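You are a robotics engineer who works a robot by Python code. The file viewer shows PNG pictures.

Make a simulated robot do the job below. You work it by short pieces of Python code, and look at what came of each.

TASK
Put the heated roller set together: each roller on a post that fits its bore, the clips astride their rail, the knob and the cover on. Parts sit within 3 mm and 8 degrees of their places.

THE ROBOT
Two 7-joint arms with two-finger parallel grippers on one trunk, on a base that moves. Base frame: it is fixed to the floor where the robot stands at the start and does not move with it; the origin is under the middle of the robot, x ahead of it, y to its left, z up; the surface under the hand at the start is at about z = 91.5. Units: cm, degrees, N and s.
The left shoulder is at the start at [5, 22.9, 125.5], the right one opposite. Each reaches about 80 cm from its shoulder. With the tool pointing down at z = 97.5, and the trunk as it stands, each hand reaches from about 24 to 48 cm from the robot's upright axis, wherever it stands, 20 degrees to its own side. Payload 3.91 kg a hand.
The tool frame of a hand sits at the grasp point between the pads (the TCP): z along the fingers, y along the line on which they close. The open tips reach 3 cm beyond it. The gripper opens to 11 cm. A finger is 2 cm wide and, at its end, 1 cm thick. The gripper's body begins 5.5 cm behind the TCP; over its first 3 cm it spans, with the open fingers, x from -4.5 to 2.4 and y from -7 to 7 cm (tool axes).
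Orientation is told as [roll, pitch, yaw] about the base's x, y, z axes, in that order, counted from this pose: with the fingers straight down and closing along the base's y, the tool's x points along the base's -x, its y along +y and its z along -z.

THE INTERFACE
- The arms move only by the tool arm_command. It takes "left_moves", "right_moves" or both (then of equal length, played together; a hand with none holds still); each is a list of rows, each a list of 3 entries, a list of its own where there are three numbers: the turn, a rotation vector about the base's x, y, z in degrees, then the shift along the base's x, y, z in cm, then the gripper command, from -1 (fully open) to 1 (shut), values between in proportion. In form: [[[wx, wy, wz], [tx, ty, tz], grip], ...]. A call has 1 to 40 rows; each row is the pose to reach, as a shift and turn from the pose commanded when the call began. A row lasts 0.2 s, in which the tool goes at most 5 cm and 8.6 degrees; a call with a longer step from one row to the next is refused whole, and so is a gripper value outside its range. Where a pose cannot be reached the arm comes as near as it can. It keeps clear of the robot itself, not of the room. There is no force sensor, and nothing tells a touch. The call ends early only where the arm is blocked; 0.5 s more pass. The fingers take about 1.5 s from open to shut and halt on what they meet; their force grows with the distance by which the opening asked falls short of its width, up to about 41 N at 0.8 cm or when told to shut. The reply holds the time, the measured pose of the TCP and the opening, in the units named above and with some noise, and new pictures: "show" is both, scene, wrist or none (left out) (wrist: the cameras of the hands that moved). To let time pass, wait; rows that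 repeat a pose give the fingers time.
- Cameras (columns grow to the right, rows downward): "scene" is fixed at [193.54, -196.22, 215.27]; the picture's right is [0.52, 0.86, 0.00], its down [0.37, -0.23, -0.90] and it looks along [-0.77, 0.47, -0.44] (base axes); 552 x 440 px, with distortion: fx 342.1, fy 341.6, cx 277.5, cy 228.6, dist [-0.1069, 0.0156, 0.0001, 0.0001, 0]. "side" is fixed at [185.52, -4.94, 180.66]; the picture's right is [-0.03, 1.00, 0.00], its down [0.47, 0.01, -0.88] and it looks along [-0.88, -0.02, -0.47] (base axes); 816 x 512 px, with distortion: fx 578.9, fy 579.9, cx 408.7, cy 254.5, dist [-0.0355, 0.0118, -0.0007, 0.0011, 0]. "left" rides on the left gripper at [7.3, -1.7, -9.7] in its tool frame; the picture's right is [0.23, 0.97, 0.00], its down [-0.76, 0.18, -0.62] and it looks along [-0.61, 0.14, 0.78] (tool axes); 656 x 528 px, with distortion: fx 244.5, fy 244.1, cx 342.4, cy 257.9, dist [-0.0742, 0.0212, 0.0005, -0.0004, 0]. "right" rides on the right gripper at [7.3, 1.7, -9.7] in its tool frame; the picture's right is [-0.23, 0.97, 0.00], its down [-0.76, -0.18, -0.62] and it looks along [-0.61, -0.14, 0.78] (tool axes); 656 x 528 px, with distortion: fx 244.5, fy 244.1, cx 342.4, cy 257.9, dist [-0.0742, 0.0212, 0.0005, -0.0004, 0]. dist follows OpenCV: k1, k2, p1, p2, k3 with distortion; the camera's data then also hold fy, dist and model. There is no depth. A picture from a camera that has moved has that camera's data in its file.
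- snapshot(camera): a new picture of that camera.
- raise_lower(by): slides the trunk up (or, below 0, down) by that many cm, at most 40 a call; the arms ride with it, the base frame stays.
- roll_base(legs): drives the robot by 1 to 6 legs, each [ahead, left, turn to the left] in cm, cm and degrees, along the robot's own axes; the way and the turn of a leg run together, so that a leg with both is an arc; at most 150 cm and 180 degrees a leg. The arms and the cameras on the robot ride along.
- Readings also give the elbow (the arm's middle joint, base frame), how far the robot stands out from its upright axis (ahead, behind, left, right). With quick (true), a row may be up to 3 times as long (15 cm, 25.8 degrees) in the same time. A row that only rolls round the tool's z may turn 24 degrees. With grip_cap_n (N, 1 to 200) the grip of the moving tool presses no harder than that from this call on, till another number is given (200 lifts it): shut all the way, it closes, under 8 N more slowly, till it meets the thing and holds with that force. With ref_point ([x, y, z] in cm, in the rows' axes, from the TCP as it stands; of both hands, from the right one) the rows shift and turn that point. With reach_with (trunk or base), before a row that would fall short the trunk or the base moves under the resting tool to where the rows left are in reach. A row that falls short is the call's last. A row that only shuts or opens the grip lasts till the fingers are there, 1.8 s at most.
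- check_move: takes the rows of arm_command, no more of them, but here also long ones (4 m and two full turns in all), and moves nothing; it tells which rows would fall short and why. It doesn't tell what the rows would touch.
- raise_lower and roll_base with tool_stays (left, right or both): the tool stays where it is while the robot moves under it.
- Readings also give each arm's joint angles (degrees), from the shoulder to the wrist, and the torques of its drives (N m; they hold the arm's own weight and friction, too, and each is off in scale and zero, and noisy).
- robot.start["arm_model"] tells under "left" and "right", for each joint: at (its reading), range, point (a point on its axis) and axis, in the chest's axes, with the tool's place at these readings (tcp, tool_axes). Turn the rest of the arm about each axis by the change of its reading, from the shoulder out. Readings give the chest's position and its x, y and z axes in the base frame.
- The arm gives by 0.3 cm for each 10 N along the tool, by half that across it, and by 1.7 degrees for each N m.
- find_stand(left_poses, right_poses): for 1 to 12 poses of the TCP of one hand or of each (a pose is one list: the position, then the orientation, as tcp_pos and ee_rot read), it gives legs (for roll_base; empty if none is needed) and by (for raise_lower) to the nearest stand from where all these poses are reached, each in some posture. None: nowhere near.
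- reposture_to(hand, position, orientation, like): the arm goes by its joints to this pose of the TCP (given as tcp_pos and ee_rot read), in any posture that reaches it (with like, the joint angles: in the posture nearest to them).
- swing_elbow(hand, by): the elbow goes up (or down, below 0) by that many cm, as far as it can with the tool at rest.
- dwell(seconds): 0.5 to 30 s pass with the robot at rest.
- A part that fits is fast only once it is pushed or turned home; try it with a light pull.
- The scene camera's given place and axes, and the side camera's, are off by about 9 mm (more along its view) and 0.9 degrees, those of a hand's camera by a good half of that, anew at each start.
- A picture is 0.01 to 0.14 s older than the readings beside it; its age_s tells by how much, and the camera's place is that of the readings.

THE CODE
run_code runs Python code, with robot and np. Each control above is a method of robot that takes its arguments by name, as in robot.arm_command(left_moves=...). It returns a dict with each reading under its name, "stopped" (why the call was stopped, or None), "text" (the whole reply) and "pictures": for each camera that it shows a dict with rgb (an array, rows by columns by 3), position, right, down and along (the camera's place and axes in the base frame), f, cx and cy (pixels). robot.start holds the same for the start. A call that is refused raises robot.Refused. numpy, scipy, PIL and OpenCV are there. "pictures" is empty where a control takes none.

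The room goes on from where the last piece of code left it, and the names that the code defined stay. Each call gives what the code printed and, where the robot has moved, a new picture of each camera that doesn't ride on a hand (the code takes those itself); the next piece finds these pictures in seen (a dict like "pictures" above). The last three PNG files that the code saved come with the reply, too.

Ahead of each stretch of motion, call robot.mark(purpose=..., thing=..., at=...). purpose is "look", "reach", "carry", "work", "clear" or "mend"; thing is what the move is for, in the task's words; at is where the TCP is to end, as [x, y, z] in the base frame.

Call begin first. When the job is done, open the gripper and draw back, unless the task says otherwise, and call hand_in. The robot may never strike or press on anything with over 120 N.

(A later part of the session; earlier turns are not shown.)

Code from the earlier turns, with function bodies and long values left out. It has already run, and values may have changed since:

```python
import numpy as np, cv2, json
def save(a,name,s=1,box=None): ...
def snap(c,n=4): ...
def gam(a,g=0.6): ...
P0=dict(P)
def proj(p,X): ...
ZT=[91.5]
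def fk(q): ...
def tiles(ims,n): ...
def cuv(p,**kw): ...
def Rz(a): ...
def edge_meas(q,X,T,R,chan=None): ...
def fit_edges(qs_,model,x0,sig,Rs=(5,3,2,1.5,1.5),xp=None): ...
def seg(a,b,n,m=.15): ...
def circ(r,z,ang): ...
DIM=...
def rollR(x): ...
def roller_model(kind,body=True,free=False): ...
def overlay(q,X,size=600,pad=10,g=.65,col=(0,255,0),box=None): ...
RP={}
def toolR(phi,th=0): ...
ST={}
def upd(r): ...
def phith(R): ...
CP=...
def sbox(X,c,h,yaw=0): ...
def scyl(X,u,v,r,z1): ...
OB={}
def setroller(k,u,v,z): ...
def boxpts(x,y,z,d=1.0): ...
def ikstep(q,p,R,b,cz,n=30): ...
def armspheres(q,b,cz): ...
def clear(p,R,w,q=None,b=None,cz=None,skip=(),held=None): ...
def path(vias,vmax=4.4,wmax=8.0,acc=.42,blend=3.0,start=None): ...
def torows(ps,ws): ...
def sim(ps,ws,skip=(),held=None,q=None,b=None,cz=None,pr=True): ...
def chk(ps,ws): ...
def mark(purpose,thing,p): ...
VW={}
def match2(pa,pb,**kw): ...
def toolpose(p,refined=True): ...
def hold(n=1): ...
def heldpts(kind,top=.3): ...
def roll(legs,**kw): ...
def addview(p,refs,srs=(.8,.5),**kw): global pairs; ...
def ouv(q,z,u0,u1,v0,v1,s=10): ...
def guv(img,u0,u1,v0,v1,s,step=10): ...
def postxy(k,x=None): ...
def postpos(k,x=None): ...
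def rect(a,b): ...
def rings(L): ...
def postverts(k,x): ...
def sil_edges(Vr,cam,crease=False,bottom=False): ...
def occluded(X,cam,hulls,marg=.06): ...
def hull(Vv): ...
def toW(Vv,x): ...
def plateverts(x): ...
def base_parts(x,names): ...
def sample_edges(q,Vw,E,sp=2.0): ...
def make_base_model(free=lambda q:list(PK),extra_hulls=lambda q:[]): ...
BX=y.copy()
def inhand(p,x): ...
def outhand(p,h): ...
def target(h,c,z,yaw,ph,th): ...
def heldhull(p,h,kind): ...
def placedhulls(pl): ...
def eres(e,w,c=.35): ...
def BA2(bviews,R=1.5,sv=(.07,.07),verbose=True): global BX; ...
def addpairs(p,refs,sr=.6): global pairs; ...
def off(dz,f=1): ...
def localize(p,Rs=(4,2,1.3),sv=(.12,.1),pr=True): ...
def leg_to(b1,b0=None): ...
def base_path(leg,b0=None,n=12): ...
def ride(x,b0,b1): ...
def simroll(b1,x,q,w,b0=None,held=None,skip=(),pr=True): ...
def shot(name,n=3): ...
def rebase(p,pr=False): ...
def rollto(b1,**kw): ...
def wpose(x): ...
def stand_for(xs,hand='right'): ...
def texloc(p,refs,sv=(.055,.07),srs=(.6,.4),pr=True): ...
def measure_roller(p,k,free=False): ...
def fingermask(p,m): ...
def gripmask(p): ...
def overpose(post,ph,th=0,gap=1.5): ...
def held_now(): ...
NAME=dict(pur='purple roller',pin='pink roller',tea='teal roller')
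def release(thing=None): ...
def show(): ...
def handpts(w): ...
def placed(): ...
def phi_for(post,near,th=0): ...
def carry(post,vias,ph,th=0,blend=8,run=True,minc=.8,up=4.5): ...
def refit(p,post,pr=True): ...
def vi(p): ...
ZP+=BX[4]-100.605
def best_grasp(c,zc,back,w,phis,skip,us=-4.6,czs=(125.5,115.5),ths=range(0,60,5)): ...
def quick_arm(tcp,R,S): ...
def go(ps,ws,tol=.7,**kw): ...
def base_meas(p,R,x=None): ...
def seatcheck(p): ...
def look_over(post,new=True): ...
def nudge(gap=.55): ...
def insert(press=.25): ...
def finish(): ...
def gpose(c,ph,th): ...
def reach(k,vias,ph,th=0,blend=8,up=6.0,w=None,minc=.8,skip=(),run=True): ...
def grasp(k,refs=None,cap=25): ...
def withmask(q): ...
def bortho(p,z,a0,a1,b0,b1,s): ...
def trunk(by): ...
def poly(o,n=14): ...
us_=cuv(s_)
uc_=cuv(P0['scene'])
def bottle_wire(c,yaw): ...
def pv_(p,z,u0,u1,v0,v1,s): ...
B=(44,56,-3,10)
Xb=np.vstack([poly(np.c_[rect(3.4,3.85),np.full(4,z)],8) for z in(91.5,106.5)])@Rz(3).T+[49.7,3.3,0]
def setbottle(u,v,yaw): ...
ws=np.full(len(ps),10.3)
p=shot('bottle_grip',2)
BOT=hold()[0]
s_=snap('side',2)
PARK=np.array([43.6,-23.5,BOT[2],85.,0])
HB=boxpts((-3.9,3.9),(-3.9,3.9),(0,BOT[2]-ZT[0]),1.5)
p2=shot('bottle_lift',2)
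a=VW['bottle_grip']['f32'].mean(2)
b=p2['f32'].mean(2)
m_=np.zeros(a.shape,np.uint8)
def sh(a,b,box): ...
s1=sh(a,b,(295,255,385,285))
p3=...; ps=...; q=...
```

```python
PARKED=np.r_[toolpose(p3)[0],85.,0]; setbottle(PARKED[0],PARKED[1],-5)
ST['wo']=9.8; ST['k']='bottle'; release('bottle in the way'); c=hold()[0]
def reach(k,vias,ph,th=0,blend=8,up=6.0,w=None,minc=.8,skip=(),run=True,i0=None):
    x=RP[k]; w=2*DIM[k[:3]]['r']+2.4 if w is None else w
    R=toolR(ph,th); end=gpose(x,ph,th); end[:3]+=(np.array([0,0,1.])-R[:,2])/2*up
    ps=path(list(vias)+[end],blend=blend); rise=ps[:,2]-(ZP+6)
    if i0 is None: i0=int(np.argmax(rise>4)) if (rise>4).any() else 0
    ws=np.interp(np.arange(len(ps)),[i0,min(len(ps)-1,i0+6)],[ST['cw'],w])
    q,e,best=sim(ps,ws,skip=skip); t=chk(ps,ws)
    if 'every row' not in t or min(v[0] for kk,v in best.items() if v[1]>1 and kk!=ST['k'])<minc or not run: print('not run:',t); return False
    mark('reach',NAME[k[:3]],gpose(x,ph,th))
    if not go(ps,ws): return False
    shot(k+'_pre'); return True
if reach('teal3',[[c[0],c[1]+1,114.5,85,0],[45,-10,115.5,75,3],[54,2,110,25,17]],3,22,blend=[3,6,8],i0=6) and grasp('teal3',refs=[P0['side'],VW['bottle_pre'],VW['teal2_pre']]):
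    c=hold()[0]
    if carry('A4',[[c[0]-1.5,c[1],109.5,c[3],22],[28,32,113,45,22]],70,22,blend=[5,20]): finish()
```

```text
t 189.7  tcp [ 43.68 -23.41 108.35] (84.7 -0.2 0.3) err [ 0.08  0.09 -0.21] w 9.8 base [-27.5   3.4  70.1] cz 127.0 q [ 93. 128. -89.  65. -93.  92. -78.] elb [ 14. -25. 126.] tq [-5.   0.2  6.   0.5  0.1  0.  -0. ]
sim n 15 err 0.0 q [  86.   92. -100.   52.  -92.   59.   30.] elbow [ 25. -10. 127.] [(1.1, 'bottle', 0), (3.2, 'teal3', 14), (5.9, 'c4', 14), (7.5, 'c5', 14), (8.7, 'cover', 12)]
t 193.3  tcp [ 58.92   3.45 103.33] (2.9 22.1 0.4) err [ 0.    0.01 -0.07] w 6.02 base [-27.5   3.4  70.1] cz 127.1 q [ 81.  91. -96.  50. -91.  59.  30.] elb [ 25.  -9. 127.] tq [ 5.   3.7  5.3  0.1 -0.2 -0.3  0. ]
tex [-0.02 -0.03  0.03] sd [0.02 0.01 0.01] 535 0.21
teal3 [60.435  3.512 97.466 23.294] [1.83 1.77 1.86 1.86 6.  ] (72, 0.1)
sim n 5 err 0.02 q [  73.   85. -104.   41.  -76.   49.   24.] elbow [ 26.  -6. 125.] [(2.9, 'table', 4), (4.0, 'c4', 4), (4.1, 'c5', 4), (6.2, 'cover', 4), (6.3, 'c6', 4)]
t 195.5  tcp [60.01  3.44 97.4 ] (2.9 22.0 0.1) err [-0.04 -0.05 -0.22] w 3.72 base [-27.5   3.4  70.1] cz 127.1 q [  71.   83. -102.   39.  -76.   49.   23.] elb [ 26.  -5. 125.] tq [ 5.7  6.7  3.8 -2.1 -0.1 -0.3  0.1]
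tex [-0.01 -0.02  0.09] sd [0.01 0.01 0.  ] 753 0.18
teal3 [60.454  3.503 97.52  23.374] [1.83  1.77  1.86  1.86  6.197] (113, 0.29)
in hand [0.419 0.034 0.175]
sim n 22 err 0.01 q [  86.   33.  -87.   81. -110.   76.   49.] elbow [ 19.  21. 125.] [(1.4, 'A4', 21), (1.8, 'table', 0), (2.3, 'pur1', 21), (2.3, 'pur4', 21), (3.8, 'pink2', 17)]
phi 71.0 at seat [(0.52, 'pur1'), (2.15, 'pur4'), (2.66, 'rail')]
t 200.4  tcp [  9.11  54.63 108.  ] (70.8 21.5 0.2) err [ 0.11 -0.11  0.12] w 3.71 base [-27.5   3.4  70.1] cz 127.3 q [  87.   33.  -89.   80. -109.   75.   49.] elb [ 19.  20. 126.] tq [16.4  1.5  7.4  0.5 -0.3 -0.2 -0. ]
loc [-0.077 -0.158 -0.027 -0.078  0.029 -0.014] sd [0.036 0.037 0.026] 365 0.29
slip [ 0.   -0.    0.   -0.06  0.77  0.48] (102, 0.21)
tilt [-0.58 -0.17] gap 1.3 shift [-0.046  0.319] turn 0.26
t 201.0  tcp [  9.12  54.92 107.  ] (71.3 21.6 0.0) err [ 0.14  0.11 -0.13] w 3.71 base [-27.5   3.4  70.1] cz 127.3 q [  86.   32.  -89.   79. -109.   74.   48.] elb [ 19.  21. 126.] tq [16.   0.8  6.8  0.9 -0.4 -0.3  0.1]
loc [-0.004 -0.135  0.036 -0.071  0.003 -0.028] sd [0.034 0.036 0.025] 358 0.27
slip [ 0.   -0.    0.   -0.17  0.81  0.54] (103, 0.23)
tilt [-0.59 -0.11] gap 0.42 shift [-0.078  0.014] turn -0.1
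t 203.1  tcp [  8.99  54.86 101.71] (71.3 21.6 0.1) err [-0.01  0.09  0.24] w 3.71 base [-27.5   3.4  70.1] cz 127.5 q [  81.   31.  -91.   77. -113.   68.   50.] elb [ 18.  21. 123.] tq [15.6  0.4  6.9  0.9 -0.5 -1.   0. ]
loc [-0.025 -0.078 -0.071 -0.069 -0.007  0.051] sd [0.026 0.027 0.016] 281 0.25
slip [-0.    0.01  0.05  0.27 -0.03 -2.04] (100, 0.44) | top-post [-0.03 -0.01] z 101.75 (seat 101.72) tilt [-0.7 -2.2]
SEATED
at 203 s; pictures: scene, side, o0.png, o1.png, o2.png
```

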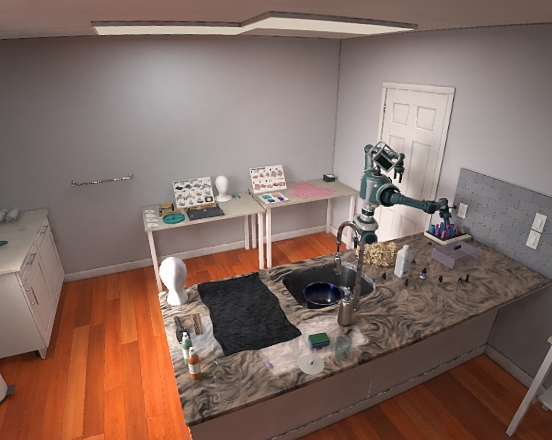

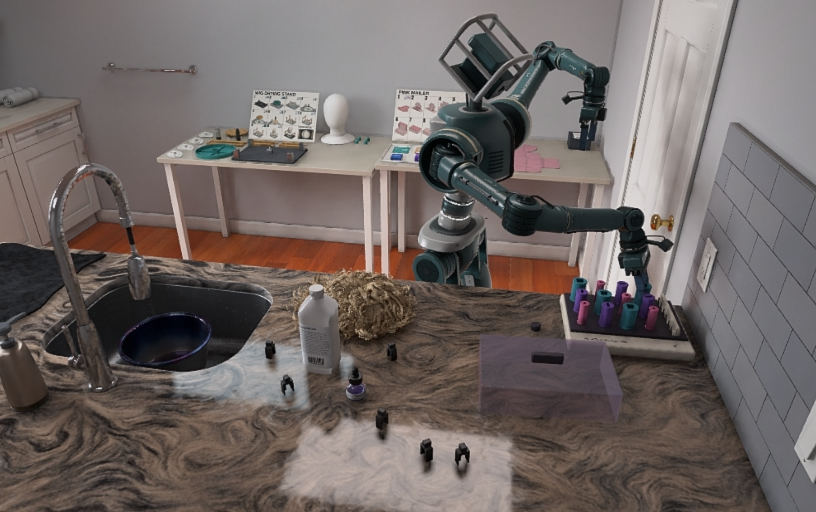

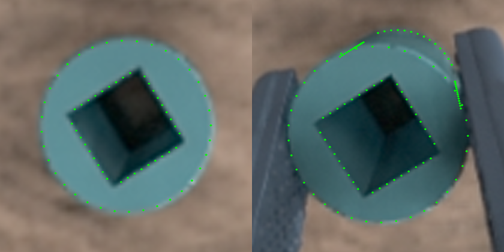

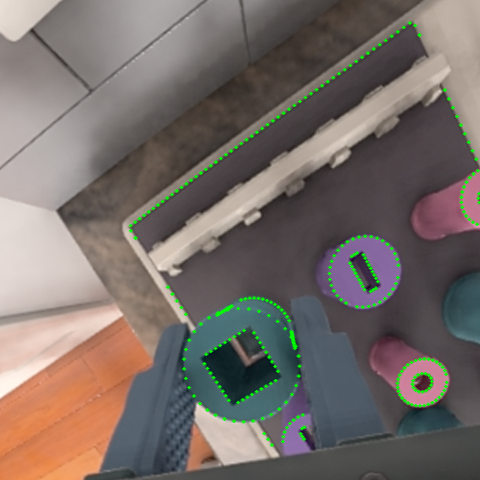

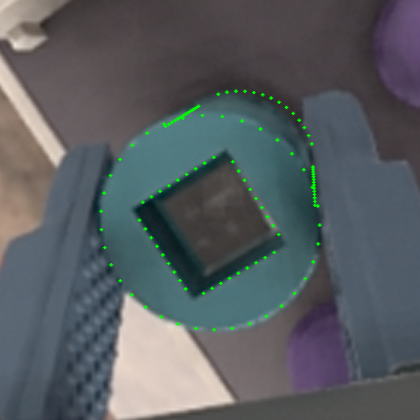

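```python
placed()
CD=np.array([1.18,.2,.7,2.7,3.05,4.1,.5,.7])  # wo,t,d,h1,h2,h3,wt,dt
def clip_geom(D):
    wo,t,d,h1,h2,h3,wt,dt=D; E=[]
    for s in(-1,1):
        E+=[((s*wt,-dt,h3),(s*wt,dt,h3),1),((-wt,s*dt,h3),(wt,s*dt,h3),1),((s*wo,-d,h2),(s*wo,d,h2),1),((s*wo,-d,0),(s*wo,d,0),.7),((-wo+t,s*d,h1),(wo-t,s*d,h1),.4)]
        for r in(-1,1):
            E+=[((s*wt,r*dt,h2),(s*wt,r*dt,h3),.8),((s*wt,r*d,h2),(s*wo,r*d,h2),.8),((s*wo,r*d,0),(s*wo,r*d,h2),1),((s*(wo-t),r*d,0),(s*(wo-t),r*d,h1*.5),.5)]
    Bx=[((-wt,wt),(-dt,dt),(h2-.1,h3)),((-wo,wo),(-d,d),(h1,h2)),((wo-t,wo),(-d,d),(0,h2)),((-wo,t-wo),(-d,d),(0,h2))]
    return np.array([e[0] for e in E],float),np.array([e[1] for e in E],float),np.array([e[2] for e in E]),Bx
def boxeq(b,R,t):
    N=np.vstack([R.T,-R.T]); off=np.r_[[-k[1] for k in b],[k[0] for k in b]]; return np.c_[N,off-N@t]
def fingerhulls(p):
    if 'st' not in p: return []
    t,R=toolpose(p); h=p['st']['w']/2; out=[]
    for s in(-1,1): out+=[boxeq(((-1.1,1.1),sorted((s*(h-.06),s*(h+1.15))),(0,3.12)),R,t),boxeq(((-1.1,1.1),sorted((s*(h-.06),s*(h+1.6))),(-5.5,.4)),R,t)]
    return out
def bodymask(q):
    m=np.ones(q['rgb'].shape[:2],np.uint8)
    if q['cam']=='right': cv2.fillPoly(m,[np.array([(0,440),(110,395),(150,320),(532,264),(560,280),(600,330),(656,380),(656,528),(0,528)])],0)
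    q['mask']=m; return q
def cq(p): q=bodymask(cuv(p)); q['fh']=fingerhulls(p); return q
def wire_model(geom,dims,free=False,sp=1.5,extra=()):
    cache={}
    def model(x,q,xv):
        key=(id(q),xv.tobytes())
        if key not in cache:
            A,Bv,w,Bx=geom(xv[6:] if free else dims); R=rollR(xv); t=xv[:3]; I=[]
            for i in range(len(A)):
                uv=proj(q,np.array([A[i],Bv[i]])@R.T+t); Lp=np.linalg.norm(uv[1]-uv[0]); n=int(min((Lp-2)/sp,40)) if Lp>3.6 else 0
                for s in (np.linspace(1.3/Lp,1-1.3/Lp,n) if n>1 else [.5]*n): I.append((i,s))
            I=np.array(I); i=I[:,0].astype(int); X=(A[i]+(Bv[i]-A[i])*I[:,1:])@R.T+t
            ok=~occluded(X,q['position'],[boxeq(b,R,t) for b in Bx],-.015)&~occluded(X,q['position'],list(q.get('fh',[]))+list(extra),0); cache[key]=(i[ok],I[ok,1:],w[i[ok]])
        i,s,w=cache[key]; A,Bv,_,_=geom(x[6:] if free else dims); R=rollR(x); T=(Bv[i]-A[i])@R.T
        return (A[i]+(Bv[i]-A[i])*s)@R.T+x[:3],T/np.linalg.norm(T,axis=1)[:,None],w
    return model
CV=dict(c1=['pink2_pre','pink2_grip','pink3_pre','pink3_grip'],c2=['pink3_pre'],c3=['pur3_pre','pur3_grip'],c4=['teal3_pre','teal3_grip','teal2_pre'],c5=['teal3_pre','teal3_grip','teal4_pre','teal2_pre'],c6=['teal4_pre','teal4_grip','teal3_pre','teal3_grip'])
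CX={}; ims=[]; Ds=[]
for k,c in CP.items():
    vs=[cq(VW[n]) for n in CV[k]]+[us_]; m=wire_model(clip_geom,CD)
    x,sd,e=fit_edges(vs,m,[c[0],c[1],ZT[0],c[2],0,0],[.5,.5,.01,10,.01,.01],Rs=(7,5,3,2,1.5))
    mf_=wire_model(clip_geom,CD,True); y,sd,e2=fit_edges(vs,mf_,np.r_[x,CD],[.5,.5,.01,10,.01,.01]+[.15]*8,Rs=(3,2,1.5,1.2)); CX[k]=y[:6]; Ds.append(y[6:])
    print(k,y[[0,1,3]].round(2),y[6:].round(2),e,e2); ims.append(overlay(vs[0],mf_(y,vs[0],y)[0],330,6,g=.45))
save(tiles(ims,3),'o1.png')
```

```text
c1 [38.01 -7.69 38.62] [1.23 0.26 0.76 2.59 3.02 4.19 0.58 0.77] (544, 0.55) (631, 0.17)
c2 [ 42.49 -37.37  -3.31] [1.19 0.16 0.7  2.88 3.12 4.27 0.51 0.61] (253, 0.23) (239, 0.14)
c3 [ 54.02 -28.69 133.79] [1.18 0.13 0.72 2.85 3.04 4.26 0.5  0.69] (297, 0.34) (298, 0.18)
c4 [ 60.73  -5.48 153.38] [1.23 0.25 0.7  2.53 3.21 4.43 0.57 0.66] (295, 0.32) (335, 0.18)
c5 [67.71  4.99 37.2 ] [1.16 0.19 0.77 2.65 3.08 4.28 0.59 0.76] (492, 0.45) (565, 0.25)
c6 [ 67.67  12.03 118.68] [1.23 0.19 0.76 3.05 3.04 4.27 0.55 0.74] (579, 0.58) (671, 0.22)
at 203 s; pictures: o1.png
```

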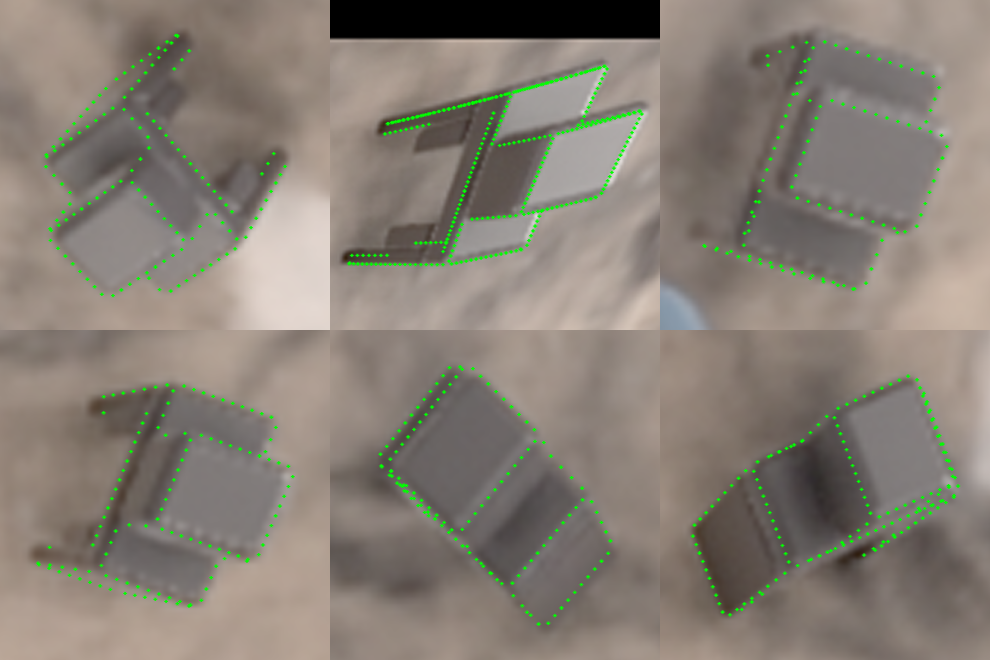

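```python
CD=np.array([1.23,.25,.76,2.6,3.05,4.27,.57,.76])
RD=np.array([8.,.52,2.35,.45,.82,1.7,2.5,7.28,.22,.15])  # half len, half width, height of side, rib half len, rib half width, rib height, pitch, end rib centre, end half len, top chamfer
def rail_geom(D):
    Lh,hw,h,ra,rb,rh,pt,ec,eh,ch=D; E=[]; Bx=[((-Lh,Lh),(-hw,hw),(0,h)),((-Lh,Lh),(-hw+ch,hw-ch),(0,h+ch))]
    for s in(-1,1):
        for a in np.linspace(-Lh,Lh,5)[:-1]: E.append(((a,s*hw,h),(a+Lh/2,s*hw,h),1))
        E.append(((s*Lh,-hw+ch,h+ch),(s*Lh,hw-ch,h+ch),.7))
        for r in(-1,1): E.append(((s*Lh,r*hw,.2),(s*Lh,r*hw,h),.5))
    for a,w in[(i*pt,ra) for i in range(-2,3)]+[(-ec,eh),(ec,eh)]:
        Bx.append(((a-w,a+w),(-rb,rb),(0,rh)))
        for s in(-1,1):
            E.append(((a-w,s*rb,rh),(a+w,s*rb,rh),.7))
            for r in(-1,1): E+=[((a+r*w,s*rb,.2),(a+r*w,s*rb,rh),.7),((a+r*w,s*hw,rh),(a+r*w,s*rb,rh),.7)]
    return np.array([e[0] for e in E],float),np.array([e[1] for e in E],float),np.array([e[2] for e in E]),Bx
RV=['pur1_over','pur1_home','pink1_over','pink1_home','teal3_over','teal3_home','teal2_over','pink2_over','pur4_over']
vs=[]
for n in RV:
    p=VW[n]; q=cq(p); q['fh']=q['fh']+placedhulls(p['placed'])+[heldhull(p,*p['held'])]; vs.append(q)
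RX=np.r_[toW(np.array([.05,22.75,0]),BX)[:2],ZP,BX[2],0,0]
m=wire_model(rail_geom,RD,True,2.0)
y,sd,e=fit_edges(vs,m,np.r_[RX,RD],[.3,.3,.001,.05,.001,.001,.2,.1,.3,.1,.1,.4,.05,.3,.1,.02],Rs=(4,3,2,1.5,1.2)); print(y.round(3),e); print('rail centre in base frame',((y[:3]-[BX[0],BX[1],0])@Rz(BX[2])).round(3))
RX,RD=y[:6].copy(),y[6:].copy()
def crop(q,X,w=1300,g=.9):
    uv=proj(q,X); c=uv.mean(0); d=proj(q,toW(np.array([[8,22.75,98],[-8,22.75,98]]),BX)); ang=np.degrees(np.arctan2(*(d[0]-d[1])[::-1])); s=w/np.linalg.norm(d[0]-d[1])*.9; c=d.mean(0)
    A=cv2.getRotationMatrix2D(tuple(map(float,c)),ang,s); A[:,2]+=np.array([w/2,120])-c; im=cv2.warpAffine(gam(q['f32'],g),A,(w,240),flags=cv2.INTER_CUBIC)
    for pt in uv@A[:,:2].T+A[:,2]: cv2.circle(im,(int(pt[0]),int(pt[1])),1,(0,255,0),-1)
    return im
save(np.vstack([crop(vs[i],m(y,vs[i],y)[0]) for i in(0,4,6)]),'o1.png')
```

```text
[14.612 61.311 95.716  1.417 -0.     0.     8.174  0.446  2.157  0.446  0.837  1.097  2.663  7.53   0.194  0.139] (2190, 0.42)
rail centre in base frame [-0.017 22.777 95.716]
at 203 s; pictures: o1.png
```

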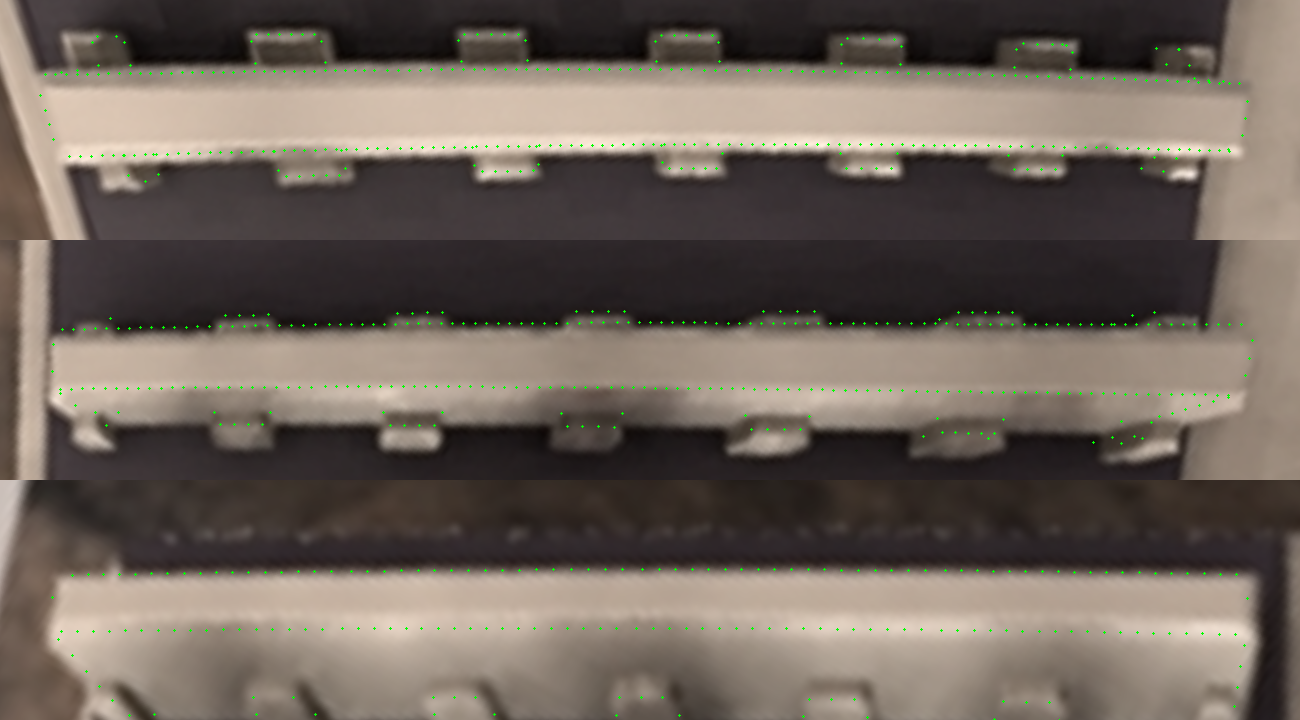

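```python
save(np.vstack([bortho(VW[n],96.7,-9.5,9.5,20.8,24.6,68) for n in('pur1_over','pink1_home','teal3_over','teal2_over')]),'o1.png')
```

```text
at 203 s; pictures: o1.png
```

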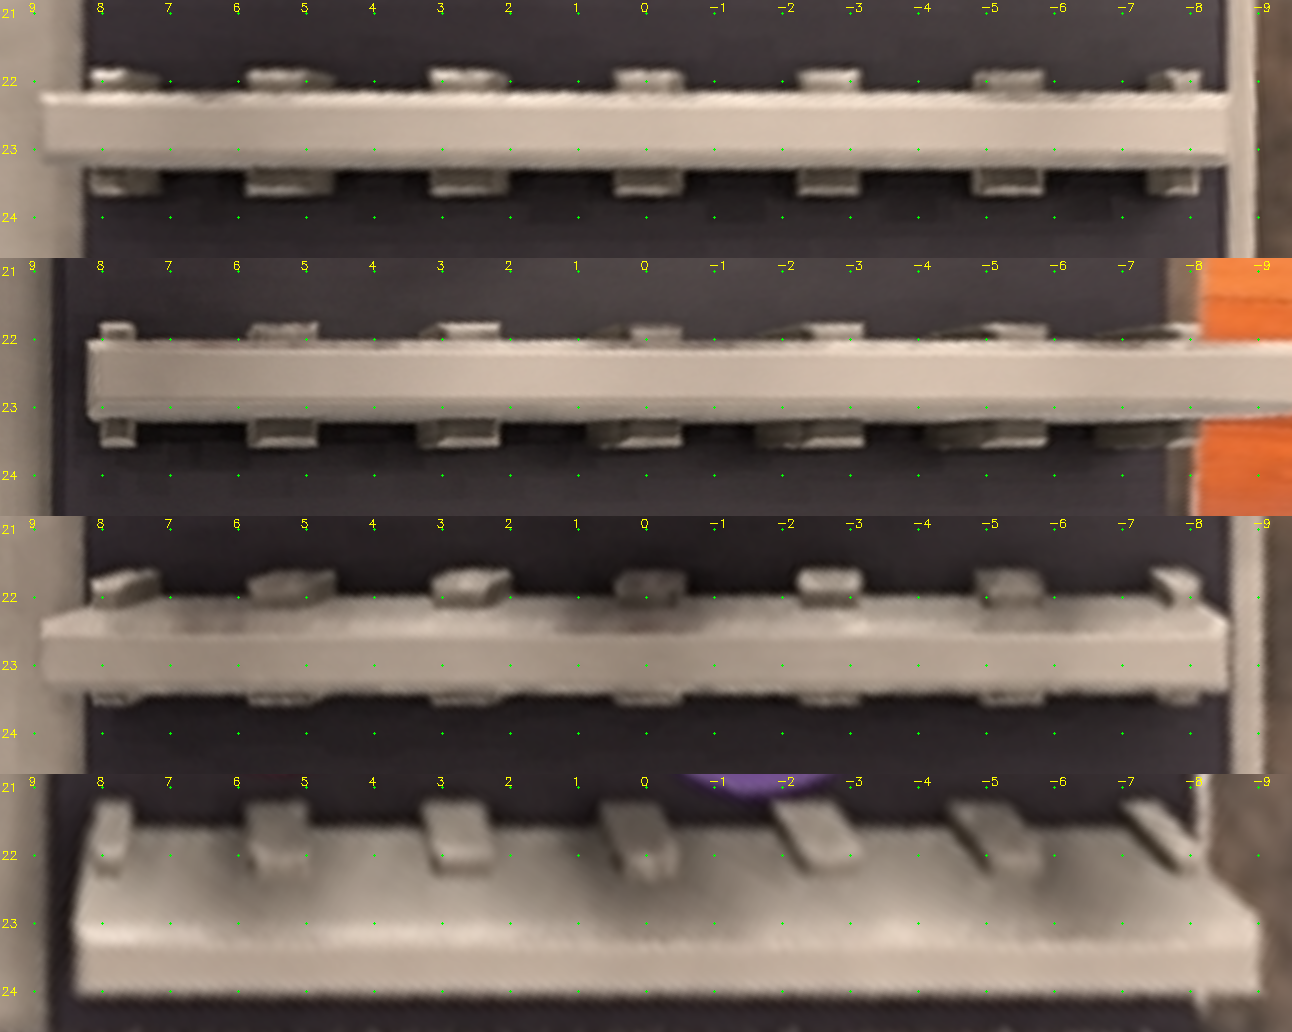

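```python
RD=np.array([8.02,.5,2.2,.48,.9,1.0,2.667,7.78,.25,.12]); RX=np.r_[toW(np.array([0,22.75,0]),BX)[:2],ZP,BX[2],0,0]
m=wire_model(rail_geom,RD,True,2.0)
y,sd,e=fit_edges(vs,m,np.r_[RX,RD],[.3,.3,.001,.05,.001,.001,.1,.03,.2,.02,.02,.1,.005,.02,.01,.01],Rs=(2.5,2,1.5,1.2)); print(y.round(3),e); print('rail centre in base frame',((y[:3]-[BX[0],BX[1],0])@Rz(BX[2])).round(3))
RX,RD=y[:6].copy(),y[6:].copy()
def bay(i): return RX[:2]+Rz(RX[3])[:2,:2]@[(i-2.5)*2.667,0]
print(np.array([bay(i) for i in range(6)]).round(2).tolist())
OB['rail']=lambda X:np.minimum(sbox(X,np.r_[RX[:2],95],[8.05,.52,3.1],RX[3]),sbox(X,np.r_[RX[:2],95],[8.05,.92,1.8],RX[3]))
def setclip(k,x):
    OB[k]=lambda X,x=np.array(x):np.minimum(sbox(X,[x[0],x[1],x[2]+1.5],[1.24,.78,1.56],x[3]),sbox(X,[x[0],x[1],x[2]+3],[.58,.78,1.28],x[3]))
for k,x in CX.items(): setclip(k,x)
def cpose(x,ph,th,how,depth=None):
    """tool pose for a clip standing at x; the tips end 'depth' under the clip's top"""
    R=toolR(ph,th); zc=x[2]+(2.2 if how=='across' else 3.0)
    return np.r_[np.r_[x[:2],zc]-R[:,2]*(2.2 if th<12 else 2.0),ph,th]
def wd(x,cz,S): return round(float(np.linalg.norm(x[:3]-19*toolR(x[3],x[4])[:,2]-[S[0],S[1],cz])),1)
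for k,how,ph in(('c6','across',28.7),('c5','along',37.2),('c4','along',-26.6),('c4','across',63.4)):
    for cz in(127,117,113):
        print(k,how,cz,[(th,wd(cpose(CX[k],ph,th,how),cz,(-4.3,.3))) for th in(20,25,30,40,45,50,55)])
for i,ph,th in((0,1.4,45),(5,181.4,45),(2,181.4,0),(0,181.4,0),(5,181.4,0),(5,1.4,0)):
    g=cpose(np.r_[bay(i),ZP],ph,th,'across'); cl_=clear(g[:3],toolR(ph,th),3.5,skip=('base',)); print(i,ph,th,g.round(1),wd(g,125.5,(-4.5,.3)),wd(g,125.5,(-4.5,12)),sorted((round(v,2),k) for k,v in cl_.items())[:4])
```

```text
[14.6   61.27  95.716  1.483  0.     0.     8.182  0.489  2.149  0.459  0.838  1.028  2.668  7.806  0.256  0.116] (2110, 0.37)
rail centre in base frame [-0.03  22.736 95.716]
[[7.93, 61.1], [10.6, 61.17], [13.27, 61.24], [15.93, 61.3], [18.6, 61.37], [21.27, 61.44]]
c6 across 127 [(20, 67.6), (25, 66.2), (30, 64.9), (40, 62.8), (45, 61.9), (50, 61.3), (55, 60.8)]
c6 across 117 [(20, 66.3), (25, 64.8), (30, 63.3), (40, 60.8), (45, 59.7), (50, 58.8), (55, 58.1)]
c6 across 113 [(20, 66.2), (25, 64.6), (30, 63.1), (40, 60.4), (45, 59.3), (50, 58.3), (55, 57.4)]
c5 along 127 [(20, 67.5), (25, 66.3), (30, 65.3), (40, 63.5), (45, 62.9), (50, 62.4), (55, 62.1)]
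c5 along 117 [(20, 66.4), (25, 65.0), (30, 63.8), (40, 61.7), (45, 60.8), (50, 60.1), (55, 59.5)]
c5 along 113 [(20, 66.3), (25, 64.9), (30, 63.7), (40, 61.4), (45, 60.4), (50, 59.6), (55, 58.9)]
c4 along 127 [(20, 60.0), (25, 58.7), (30, 57.5), (40, 55.5), (45, 54.7), (50, 54.1), (55, 53.7)]
c4 along 117 [(20, 58.7), (25, 57.2), (30, 55.8), (40, 53.4), (45, 52.3), (50, 51.5), (55, 50.8)]
c4 along 113 [(20, 58.7), (25, 57.1), (30, 55.7), (40, 53.0), (45, 51.9), (50, 50.9), (55, 50.1)]
c4 across 127 [(20, 64.5), (25, 64.2), (30, 64.0), (40, 64.0), (45, 64.1), (50, 64.4), (55, 64.7)]
c4 across 117 [(20, 63.1), (25, 62.7), (30, 62.4), (40, 62.1), (45, 62.0), (50, 62.0), (55, 62.1)]
c4 across 113 [(20, 63.0), (25, 62.6), (30, 62.2), (40, 61.7), (45, 61.6), (50, 61.5), (55, 61.5)]
0 1.4 45 [ 6.5 61.1 99.3  1.4 45. ] 61.8 50.4 [(0.83, 'rail'), (1.36, 'teal3'), (1.64, 'wall'), (4.76, 'pur1')]
5 181.4 45 [ 22.7  61.5  99.3 181.4  45. ] 74.8 65.5 [(0.83, 'rail'), (0.94, 'wall'), (2.07, 'pink1'), (4.71, 'pur1')]
2 181.4 0 [ 13.3  61.2 100.1 181.4   0. ] 63.8 52.7 [(0.64, 'wall'), (0.89, 'rail'), (1.36, 'pur1'), (2.43, 'teal3')]
0 181.4 0 [  7.9  61.1 100.1 181.4   0. ] 62.4 51.0 [(0.75, 'wall'), (0.89, 'rail'), (0.94, 'teal3'), (4.84, 'pur1')]
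5 181.4 0 [ 21.3  61.4 100.1 181.4   0. ] 66.7 56.1 [(0.89, 'rail'), (1.15, 'wall'), (1.68, 'pink1'), (4.8, 'pur1')]
5 1.4 0 [ 21.3  61.4 100.1   1.4   0. ] 66.7 56.1 [(0.89, 'rail'), (1.15, 'wall'), (1.68, 'pink1'), (4.8, 'pur1')]
at 203 s; pictures: none, as the robot has not moved
```

```python
def cphi(x,how,near): 
    a=x[3]+(90 if how=='across' else 0); return near+(a-near+90)%180-90
def creach(k,vias,near,th,how,blend=8,up=5.5,minc=.8,i0=0,run=True,purpose='reach'):
    x=CX[k]; ph=cphi(x,how,near); w=4.8 if how=='across' else 4.0; R=toolR(ph,th); end=cpose(x,ph,th,how); g=end.copy(); end[:3]+=(np.array([0,0,1.])-R[:,2])/2*up
    ps=path(list(vias)+[end],blend=blend); ws=np.interp(np.arange(len(ps)),[i0,min(len(ps)-1,i0+5)],[ST['cw'],w])
    q,e,best=sim(ps,ws); t=chk(ps,ws)
    if 'every row' not in t or min(v[0] for kk,v in best.items() if v[1]>1 and kk!=ST['k'])<minc or not run: print('not run:',t); return False
    mark(purpose,'clip',g)
    if not go(ps,ws): return False
    shot(k+'_pre'); ST['how']=how; return True
def measure_clip(p,x0,sig=(.5,.5,.03,8,.3,.3),extra=(),Rs=(7,5,3,2,1.5,1.2)):
    q=cq(p); m=wire_model(clip_geom,CD,extra=extra); y,sd,e=fit_edges(q,m,x0,sig,Rs=Rs); print('clip',y.round(2),'sd',sd[[0,1,3]].round(2),e)
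    return y,overlay(q,m(y,q,y)[0],330,10,g=.5),e
def cgrasp(k,refs,cap=18):
    how=ST['how']; th=ST['th']; p=VW[k+'_pre']; texloc(p,refs); rebase(p); x0=np.r_[CX[k][:2],ZT[0],CX[k][3],0,0]; y,im1,e=measure_clip(p,x0)
    if np.linalg.norm(y[:2]-CX[k][:2])>.5 or e[1]>.5: print('far from expected'); save(im1,'o1.png'); return False
    CX[k]=y; setclip(k,y); w=2.46 if how=='across' else 1.52; ph=cphi(y,how,ST['ph'])
    ps=path([cpose(y,ph,th,how)],vmax=2.3); ws=np.linspace(ST['cw'],w+1.5,len(ps)); _,_,best=sim(ps,ws,skip=(k,)); t=chk(ps,ws)
    if min(v[0] for v in best.values())<.3 or 'every row' not in t: print('not run',t); return False
    if not go(np.vstack([ps,ps[-1]]),np.r_[ws,0],grip_cap_n=cap): return False
    g=shot(k+'_grip'); texloc(g,[p]+refs); rebase(g); y,im2,e=measure_clip(g,np.r_[y[:4],0,0])
    ST['H']=inhand(g,y); ST['k']=k; print('in hand',ST['H'][0].round(3)); save(np.hstack([im1,im2]),'o0.png'); del OB[k]; return abs(ST['w']-w)<.35
ST['wo']=ST['w']+.8; release(); c=hold()[0]
p1=path([[c[0]-.4,c[1]-1,108,c[3],22],[30,30,116,40,24],[44,8,119,5,25]],blend=[3,15]); q,_,best=sim(p1,4.5); t=chk(p1,4.5); print(t)
if 'every row' in t:
    mark('reach','clip',cpose(CX['c4'],-26.6,25,'along'))
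    if go(p1,ST['cw']) and trunk(114.3-ST['c'][2]) and creach('c4',[[55,-2.5,103.5,-22,25]],-26,25,'along',blend=[5]):
        cgrasp('c4',[P0['side'],VW['teal3_pre'],VW['teal2_pre']])
```

```text
t 203.7  tcp [  8.92  55.03 101.75] (71.3 21.6 0.1) err [-0.08  0.26  0.13] w 4.51 base [-27.5   3.4  70.1] cz 127.5 q [  81.   31.  -91.   77. -112.   68.   49.] elb [ 18.  21. 123.] tq [15.6  1.3  6.9  1.3 -0.2 -0.2  0. ]
sim n 17 err 0.0 q [  98.  108.  -79.  101. -110.   94.   54.] elbow [ 21. -17. 127.] [(0.4, 'teal3', 0), (0.7, 'pur1', 0), (2.5, 'pur4', 0), (3.0, 'pink2', 0), (4.2, 'rail', 0)]
every row is in reach
t 207.8  tcp [ 43.9    8.11 119.07] (4.8 24.7 0.0) err [-0.1   0.11  0.07] w 4.51 base [-27.5   3.4  70.1] cz 126.9 q [  96.  107.  -77.  100. -109.   95.   54.] elb [ 21. -17. 127.] tq [ 2.7 -0.6  6.8  0.6 -0.3 -0.3 -0. ]
t 209.9  tcp [ 43.83   8.3  106.54] (4.8 24.7 0.0) err [0. 0. 0.] w 4.51 base [-27.5   3.4  70.1] cz 114.4 q [  95.  107.  -76.  100. -109.   95.   54.] elb [ 21. -17. 114.] tq [ 2.3 -0.1  6.5  0.6 -0.3 -0.3  0.1]
sim n 7 err 0.0 q [  92.   97.  -81.   54. -116.   83.   52.] elbow [ 24. -12. 115.] [(3.1, 'c4', 6), (5.0, 'cover', 0), (5.5, 'dropper', 5), (6.2, 'wig', 0), (6.8, 'table', 6)]
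t 211.8  tcp [ 58.95  -4.65 101.33] (-26.6 24.9 0.1) err [ 0.01 -0.07 -0.19] w 4.05 base [-27.5   3.4  70.1] cz 114.4 q [  87.   96.  -77.   52. -115.   82.   52.] elb [ 24. -11. 115.] tq [ 2.9  1.9  4.9  1.5 -0.3 -0.3  0. ]
tex [0.04 0.   0.09] sd [0.01 0.01 0.01] 837 0.13
clip [ 60.73  -5.49  91.46 152.1    0.08  -0.04] sd [0.02 0.02 0.69] (95, 0.36)
sim n 5 err 0.01 q [  83.   96.  -87.   49. -107.   72.   55.] elbow [ 25. -11. 115.] [(1.6, 'table', 4), (3.0, 'dropper', 4), (6.5, 'wig', 4), (8.4, 'c5', 2), (10.5, 'bottle', 4)]
t 214.2  tcp [59.91 -5.26 96.23] (-28.3 24.8 0.3) err [-0.08 -0.17 -0.05] w 1.6 base [-27.5   3.4  70.1] cz 114.4 q [  82.   95.  -85.   47. -107.   72.   54.] elb [ 25. -11. 114.] tq [ 3.6  3.6  5.3 -0.3 -0.3 -0.2 -0.1]
tex [-0.02 -0.08  0.01] sd [0.01 0.   0.  ] 967 0.14
clip [ 60.63  -5.61  91.44 153.36   0.28   0.53] sd [0.02 0.03 0.65] (73, 0.18)
in hand [-1.315 -0.051  4.642]
at 214 s; pictures: scene, side, o0.png
```

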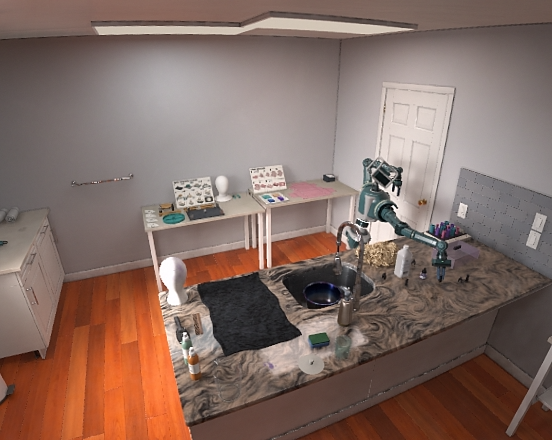

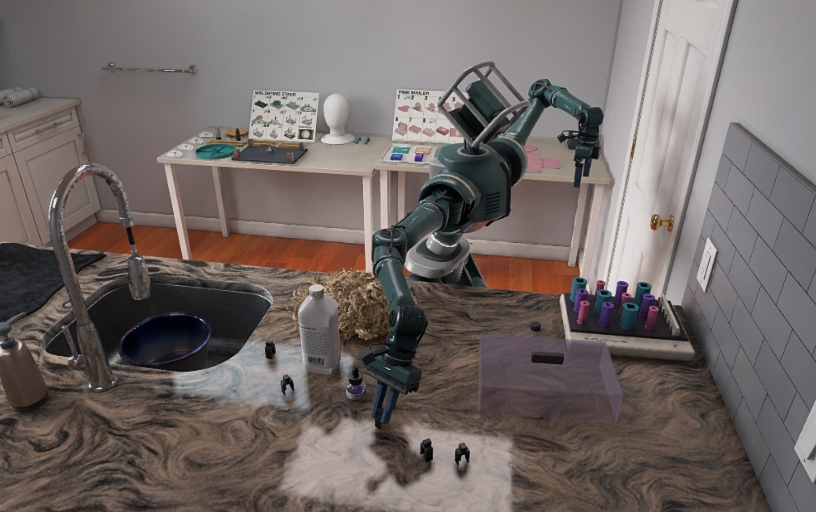

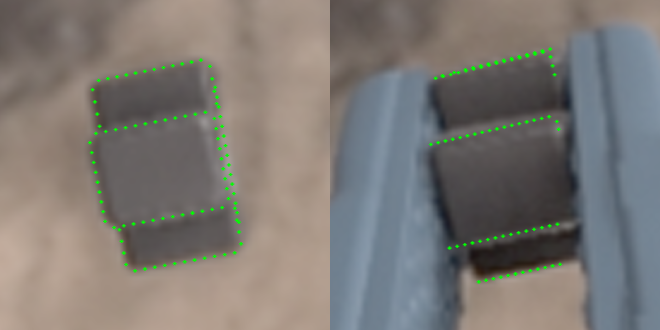

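```python
CD[2]=CD[7]=.78
def held_clip():
    h=ST['H']; return np.vstack([boxpts((-1.24,1.24),(-.8,.8),(0,3.05),.6),boxpts((-.58,.58),(-.8,.8),(3.05,4.27),.6)])@h[1].T+h[0]
def setdown(spot,vias,ph,blend=8,minc=.8):
    k=ST['k']; th=ST['th']; R=toolR(ph,th); tg=np.r_[np.r_[spot,ZT[0]-.03]-R@ST['H'][0],ph,th]
    ps=path(list(vias)+[tg+[0,0,5.5,0,0],tg+[0,0,.4,0,0]],blend=list(np.broadcast_to(blend,(len(vias),)))+[3.5]); ps=np.vstack([ps,tg])
    q,e,best=sim(ps,ST['w'],held=held_clip(),skip=('table',)); t=chk(ps,0)
    if 'every row' not in t or min(v[0] for v in best.values())<minc: print('not run',t); return False
    mark('carry','clip',tg)
    if not go(ps,0): return False
    p=shot(k+'_down',2); texloc(p,[P0['side'],VW['base1'],VW['pink1_pre']]); rebase(p); x=outhand(p,ST['H']); print('down at',x.round(2))
    if abs(x[2]-ZT[0])>.25: return False
    CX[k]=np.r_[x[:2],ZT[0],x[3],0,0]; setclip(k,CX[k]); ST['wo']=ST['w']+1.4; mark('clear','clip',ST['cp']); return go(hold(),ST['wo'])
OB['knob']=lambda X:scyl(X,19.7,28.1,1.2,93.1)
c=hold()[0]
if setdown([25.5,26],[[c[0]-1,c[1],104,c[3],25],[31,12,106,35,25]],58,blend=[4,10]):
    c=hold()[0]
    if creach('c6',[[c[0]-1,c[1]-1.5,105,c[3],27],[45,8,106,33,42]],28,46,'across',blend=[4,12],i0=4): cgrasp('c6',[P0['side'],VW['teal4_pre'],VW['teal3_pre']])
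```

```text
sim n 17 err 0.01 q [  84.   96.  -86.  126. -109.   70.   46.] elbow [ 25. -11. 115.] [(1.1, 'cover', 10), (3.2, 'knob', 16), (3.3, 'dropper', 0), (5.9, 'base', 16), (6.4, 'wig', 9)]
t 217.9  tcp [24.99 25.55 96.17] (57.9 25.1 0.1) err [-0.14  0.23 -0.02] w 1.6 base [-27.5   3.4  70.1] cz 114.0 q [  84.   95.  -86.  126. -109.   70.   46.] elb [ 24. -11. 114.] tq [ 4.4  2.2  6.2  0.8 -0.3 -0.3  0.1]
tex [-0.01 -0.01  0.02] sd [0.02 0.02 0.02] 70 0.36
down at [  25.43   26.13   91.45 -120.62   -0.44    0.2 ]
t 218.5  tcp [24.99 25.56 96.17] (57.8 24.5 0.2) err [-0.05  0.1  -0.04] w 3.0 base [-27.5   3.4  70.1] cz 114.0 q [  85.   95.  -86.  125. -108.   71.   46.] elb [ 24. -11. 114.] tq [ 5.9  1.3  6.4  0.2 -0.2 -0.2  0. ]
sim n 14 err 0.01 q [ 94.  91. -97.  49. -88.  42.  -0.] elbow [ 25.  -9. 114.] [(0.7, 'c4', 0), (1.6, 'cover', 9), (2.4, 'c5', 13), (2.5, 'c6', 13), (2.9, 'knob', 0)]
t 221.8  tcp [64.87 10.19 99.74] (28.7 45.7 0.1) err [ 0.2  -0.19  0.02] w 4.78 base [-27.5   3.4  70.1] cz 114.0 q [ 94.  89. -97.  46. -86.  42.  -2.] elb [ 25.  -8. 114.] tq [ 5.  -0.8  5.1  0.  -0.  -0.8  0.1]
tex [-0.04  0.    0.07] sd [0.01 0.01 0.01] 832 0.28
clip [ 67.64  12.01  91.45 117.65  -0.07  -0.26] sd [0.02 0.02 0.67] (102, 0.26)
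sim n 4 err 0.01 q [  86.   83. -102.   38.  -72.   34.   -8.] elbow [ 26.  -5. 113.] [(0.7, 'table', 3), (1.6, 'c5', 1), (4.2, 'cover', 3), (6.2, 'wig', 0), (12.9, 'c1', 3)]
t 224.0  tcp [66.31 11.44 94.98] (27.2 45.7 0.1) err [-0.06  0.09 -0.06] w 2.44 base [-27.5   3.4  70.1] cz 114.6 q [  83.   81. -101.   34.  -68.   34.  -10.] elb [ 26.  -4. 113.] tq [ 6.3  2.3  4.4 -1.7  0.2 -0.7  0. ]
tex [-0.01 -0.02 -0.05] sd [0. 0. 0.] 1494 0.18
clip [ 67.63  12.08  91.45 117.33   0.06  -0.3 ] sd [0.02 0.02 0.43] (103, 0.2)
in hand [-1.513 -0.01   3.468]
at 224 s; pictures: scene, side, o0.png
```

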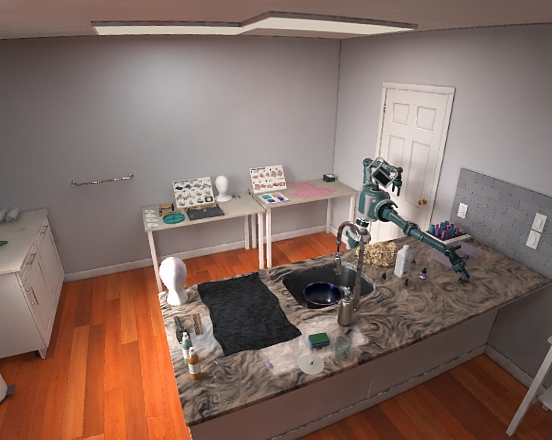

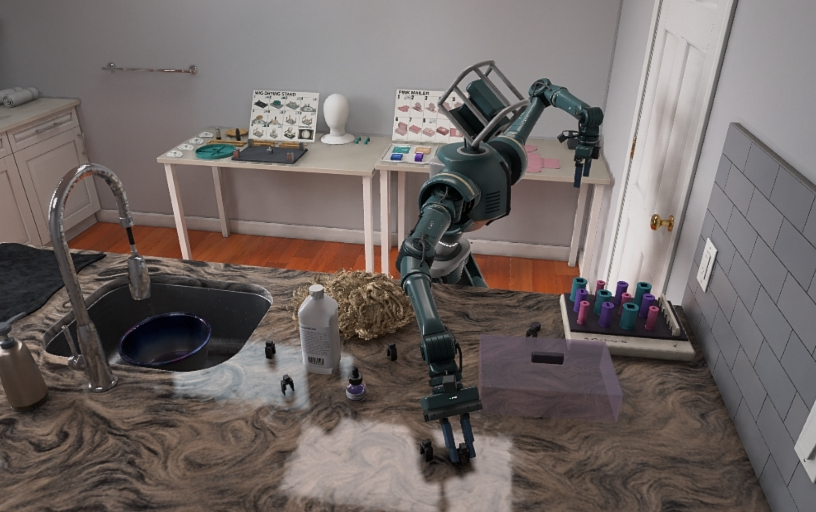

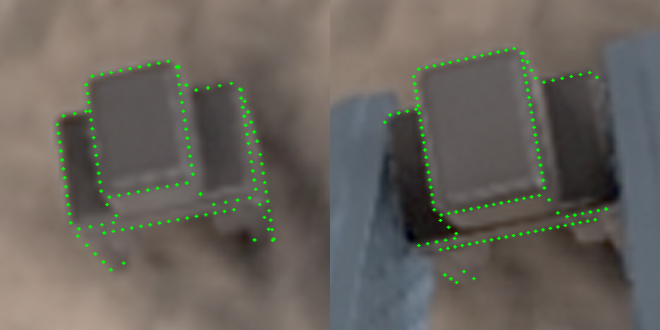

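```python
c=hold()[0]
if setdown([25,18],[[c[0]-3,c[1]-1.5,103.5,c[3],46],[36,9,106,55,46]],72,blend=[4,10],minc=1.0):
    c=hold()[0]
    if creach('c5',[[c[0]-1,c[1]-2.5,103.5,c[3],46],[46,1,104,45,49]],37,51,'along',blend=[4,12],i0=4): cgrasp('c5',[P0['side'],VW['c6_pre'],VW['teal3_pre']])
```

```text
sim n 16 err 0.01 q [ 103.  131. -112.  138. -112.   42.   10.] elbow [ 13. -25. 110.] [(0.8, 'cover', 10), (1.6, 'wig', 15), (2.8, 'c5', 0), (5.1, 'c4', 15), (7.7, 'knob', 15)]
not run every row is in reach
at 224 s; pictures: scene, side
```

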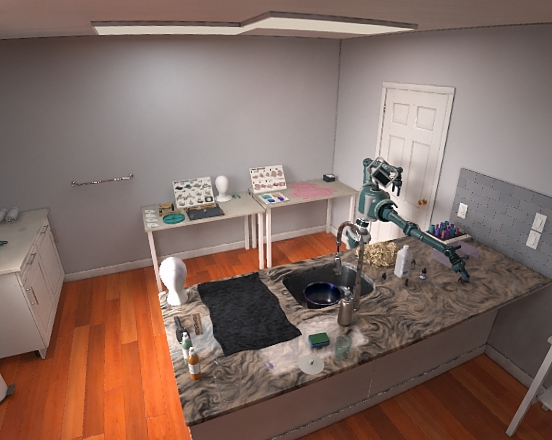

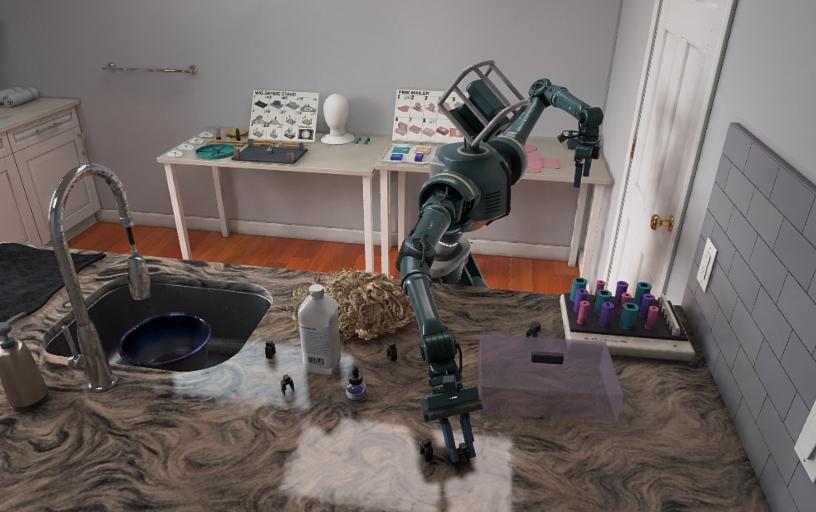

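```python
c=hold()[0]
if setdown([25.3,18.5],[[c[0]-3,c[1]-2,104.5,c[3],46],[36,7,108,62,46]],88,blend=[4,10],minc=1.3):
    c=hold()[0]
    if creach('c5',[[c[0],c[1]-2.5,104,c[3],46],[46,0,105,55,49]],37,51,'along',blend=[4,12],i0=4): cgrasp('c5',[P0['side'],VW['c6_pre'],VW['teal3_pre']])
```

```text
sim n 16 err 0.02 q [ 109.  130. -113.  129.  -88.   48.  -23.] elbow [ 13. -24. 108.] [(-0.0, 'wig', 15), (1.3, 'cover', 15), (2.7, 'c5', 0), (4.9, 'c4', 14), (7.6, 'knob', 15)]
not run every row is in reach
at 224 s; pictures: scene, side
```

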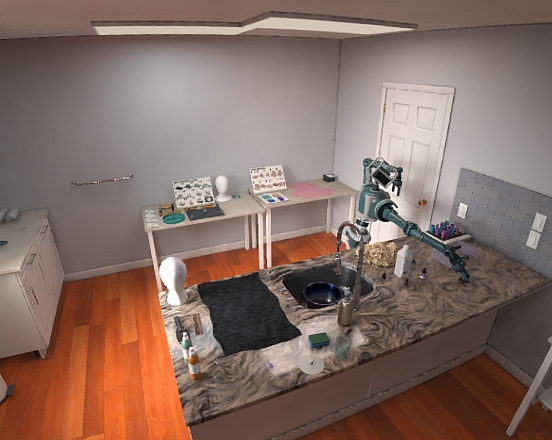

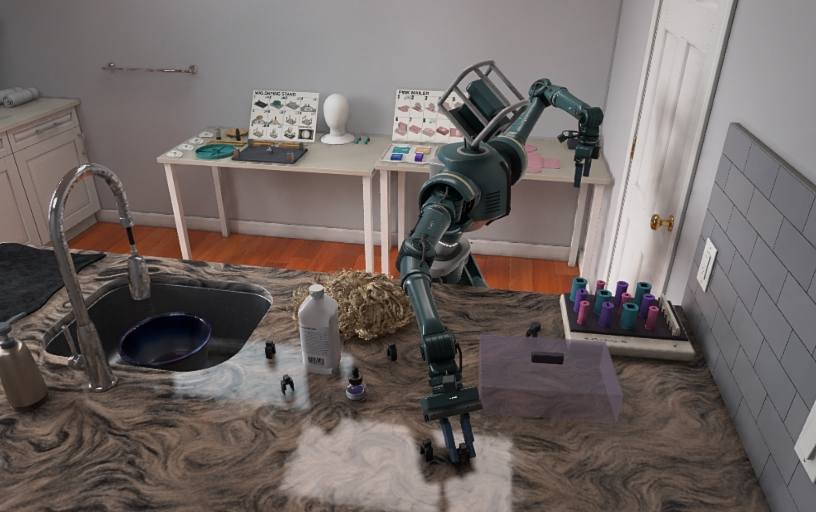

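```python
c=hold()[0]
if setdown([47,7],[[c[0]-3,c[1]-1.5,101.5,c[3],46]],18,blend=[4],minc=1.3):
    c=hold()[0]
    if creach('c5',[[c[0]-1.8,c[1]-.6,103,c[3],46],[55,0,103,32,50]],37,51,'along',blend=[4,8],i0=3): cgrasp('c5',[P0['side'],VW['c6_pre'],VW['teal3_pre']])
```

```text
sim n 10 err 0.02 q [  95.  122. -105.  112. -135.   51.   60.] elbow [ 17. -23. 113.] [(2.5, 'cover', 9), (2.8, 'c5', 0), (4.0, 'wig', 9), (6.5, 'c1', 9), (11.7, 'bottle', 3)]
t 226.9  tcp [45.61  6.6  94.91] (17.4 46.0 0.1) err [-0.02  0.06 -0.01] w 2.44 base [-27.5   3.4  70.1] cz 114.7 q [ 100.  122. -107.  111. -136.   53.   58.] elb [ 16. -23. 112.] tq [ 0.1 -1.2  7.6  0.8 -0.4 -0.4  0. ]
tex [-0.01 -0.04 -0.01] sd [0.02 0.02 0.02] 254 0.33
down at [ 46.96   6.92  91.44 107.59   0.12  -0.52]
t 227.5  tcp [45.61  6.59 94.91] (17.4 46.0 0.1) err [ 0.03  0.11 -0.02] w 3.85 base [-27.5   3.4  70.1] cz 114.7 q [ 100.  122. -107.  111. -136.   53.   58.] elb [ 16. -23. 112.] tq [ 0.4 -1.2  7.   0.9 -0.4 -0.4  0. ]
sim n 9 err 0.02 q [ 111.  100. -109.   46.  -70.   42.  -31.] elbow [ 24. -13. 113.] [(0.7, 'c6', 0), (2.2, 'table', 0), (2.6, 'c5', 8), (3.3, 'cover', 0), (3.7, 'wig', 0)]
t 229.9  tcp [ 64.84   2.83 100.38] (37.1 50.7 0.1) err [0.07 0.08 0.17] w 3.94 base [-27.5   3.4  70.1] cz 114.5 q [ 110.   98. -108.   43.  -69.   43.  -32.] elb [ 24. -12. 113.] tq [ 2.4 -4.9  5.9  1.   0.2 -0.7  0. ]
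tex [ 0.01 -0.05  0.05] sd [0.01 0.01 0.01] 1067 0.1
clip [67.79  5.08 91.44 36.21  0.14  0.23] sd [0.02 0.02 0.52] (94, 0.21)
sim n 4 err 0.01 q [ 107.   90. -131.   34.  -35.   34.  -46.] elbow [ 25.  -9. 114.] [(1.5, 'table', 3), (4.9, 'wig', 0), (5.7, 'dropper', 3), (7.5, 'bottle', 0), (9.4, 'c6', 3)]
t 232.4  tcp [66.54  4.33 95.65] (35.9 50.8 0.0) err [ 0.01  0.17 -0.05] w 1.59 base [-27.5   3.4  70.1] cz 114.5 q [ 102.   88. -128.   31.  -30.   34.  -48.] elb [ 25.  -8. 114.] tq [ 4.2 -2.8  4.2 -1.8  0.4 -0.5  0. ]
tex [-0.01 -0.11 -0.02] sd [0. 0. 0.] 1850 0.1
clip [67.69  4.96 91.45 36.17 -0.25  0.37] sd [0.02 0.02 0.73] (75, 0.24)
in hand [-2.346  0.141  3.7  ]
at 232 s; pictures: scene, side, o0.png
```

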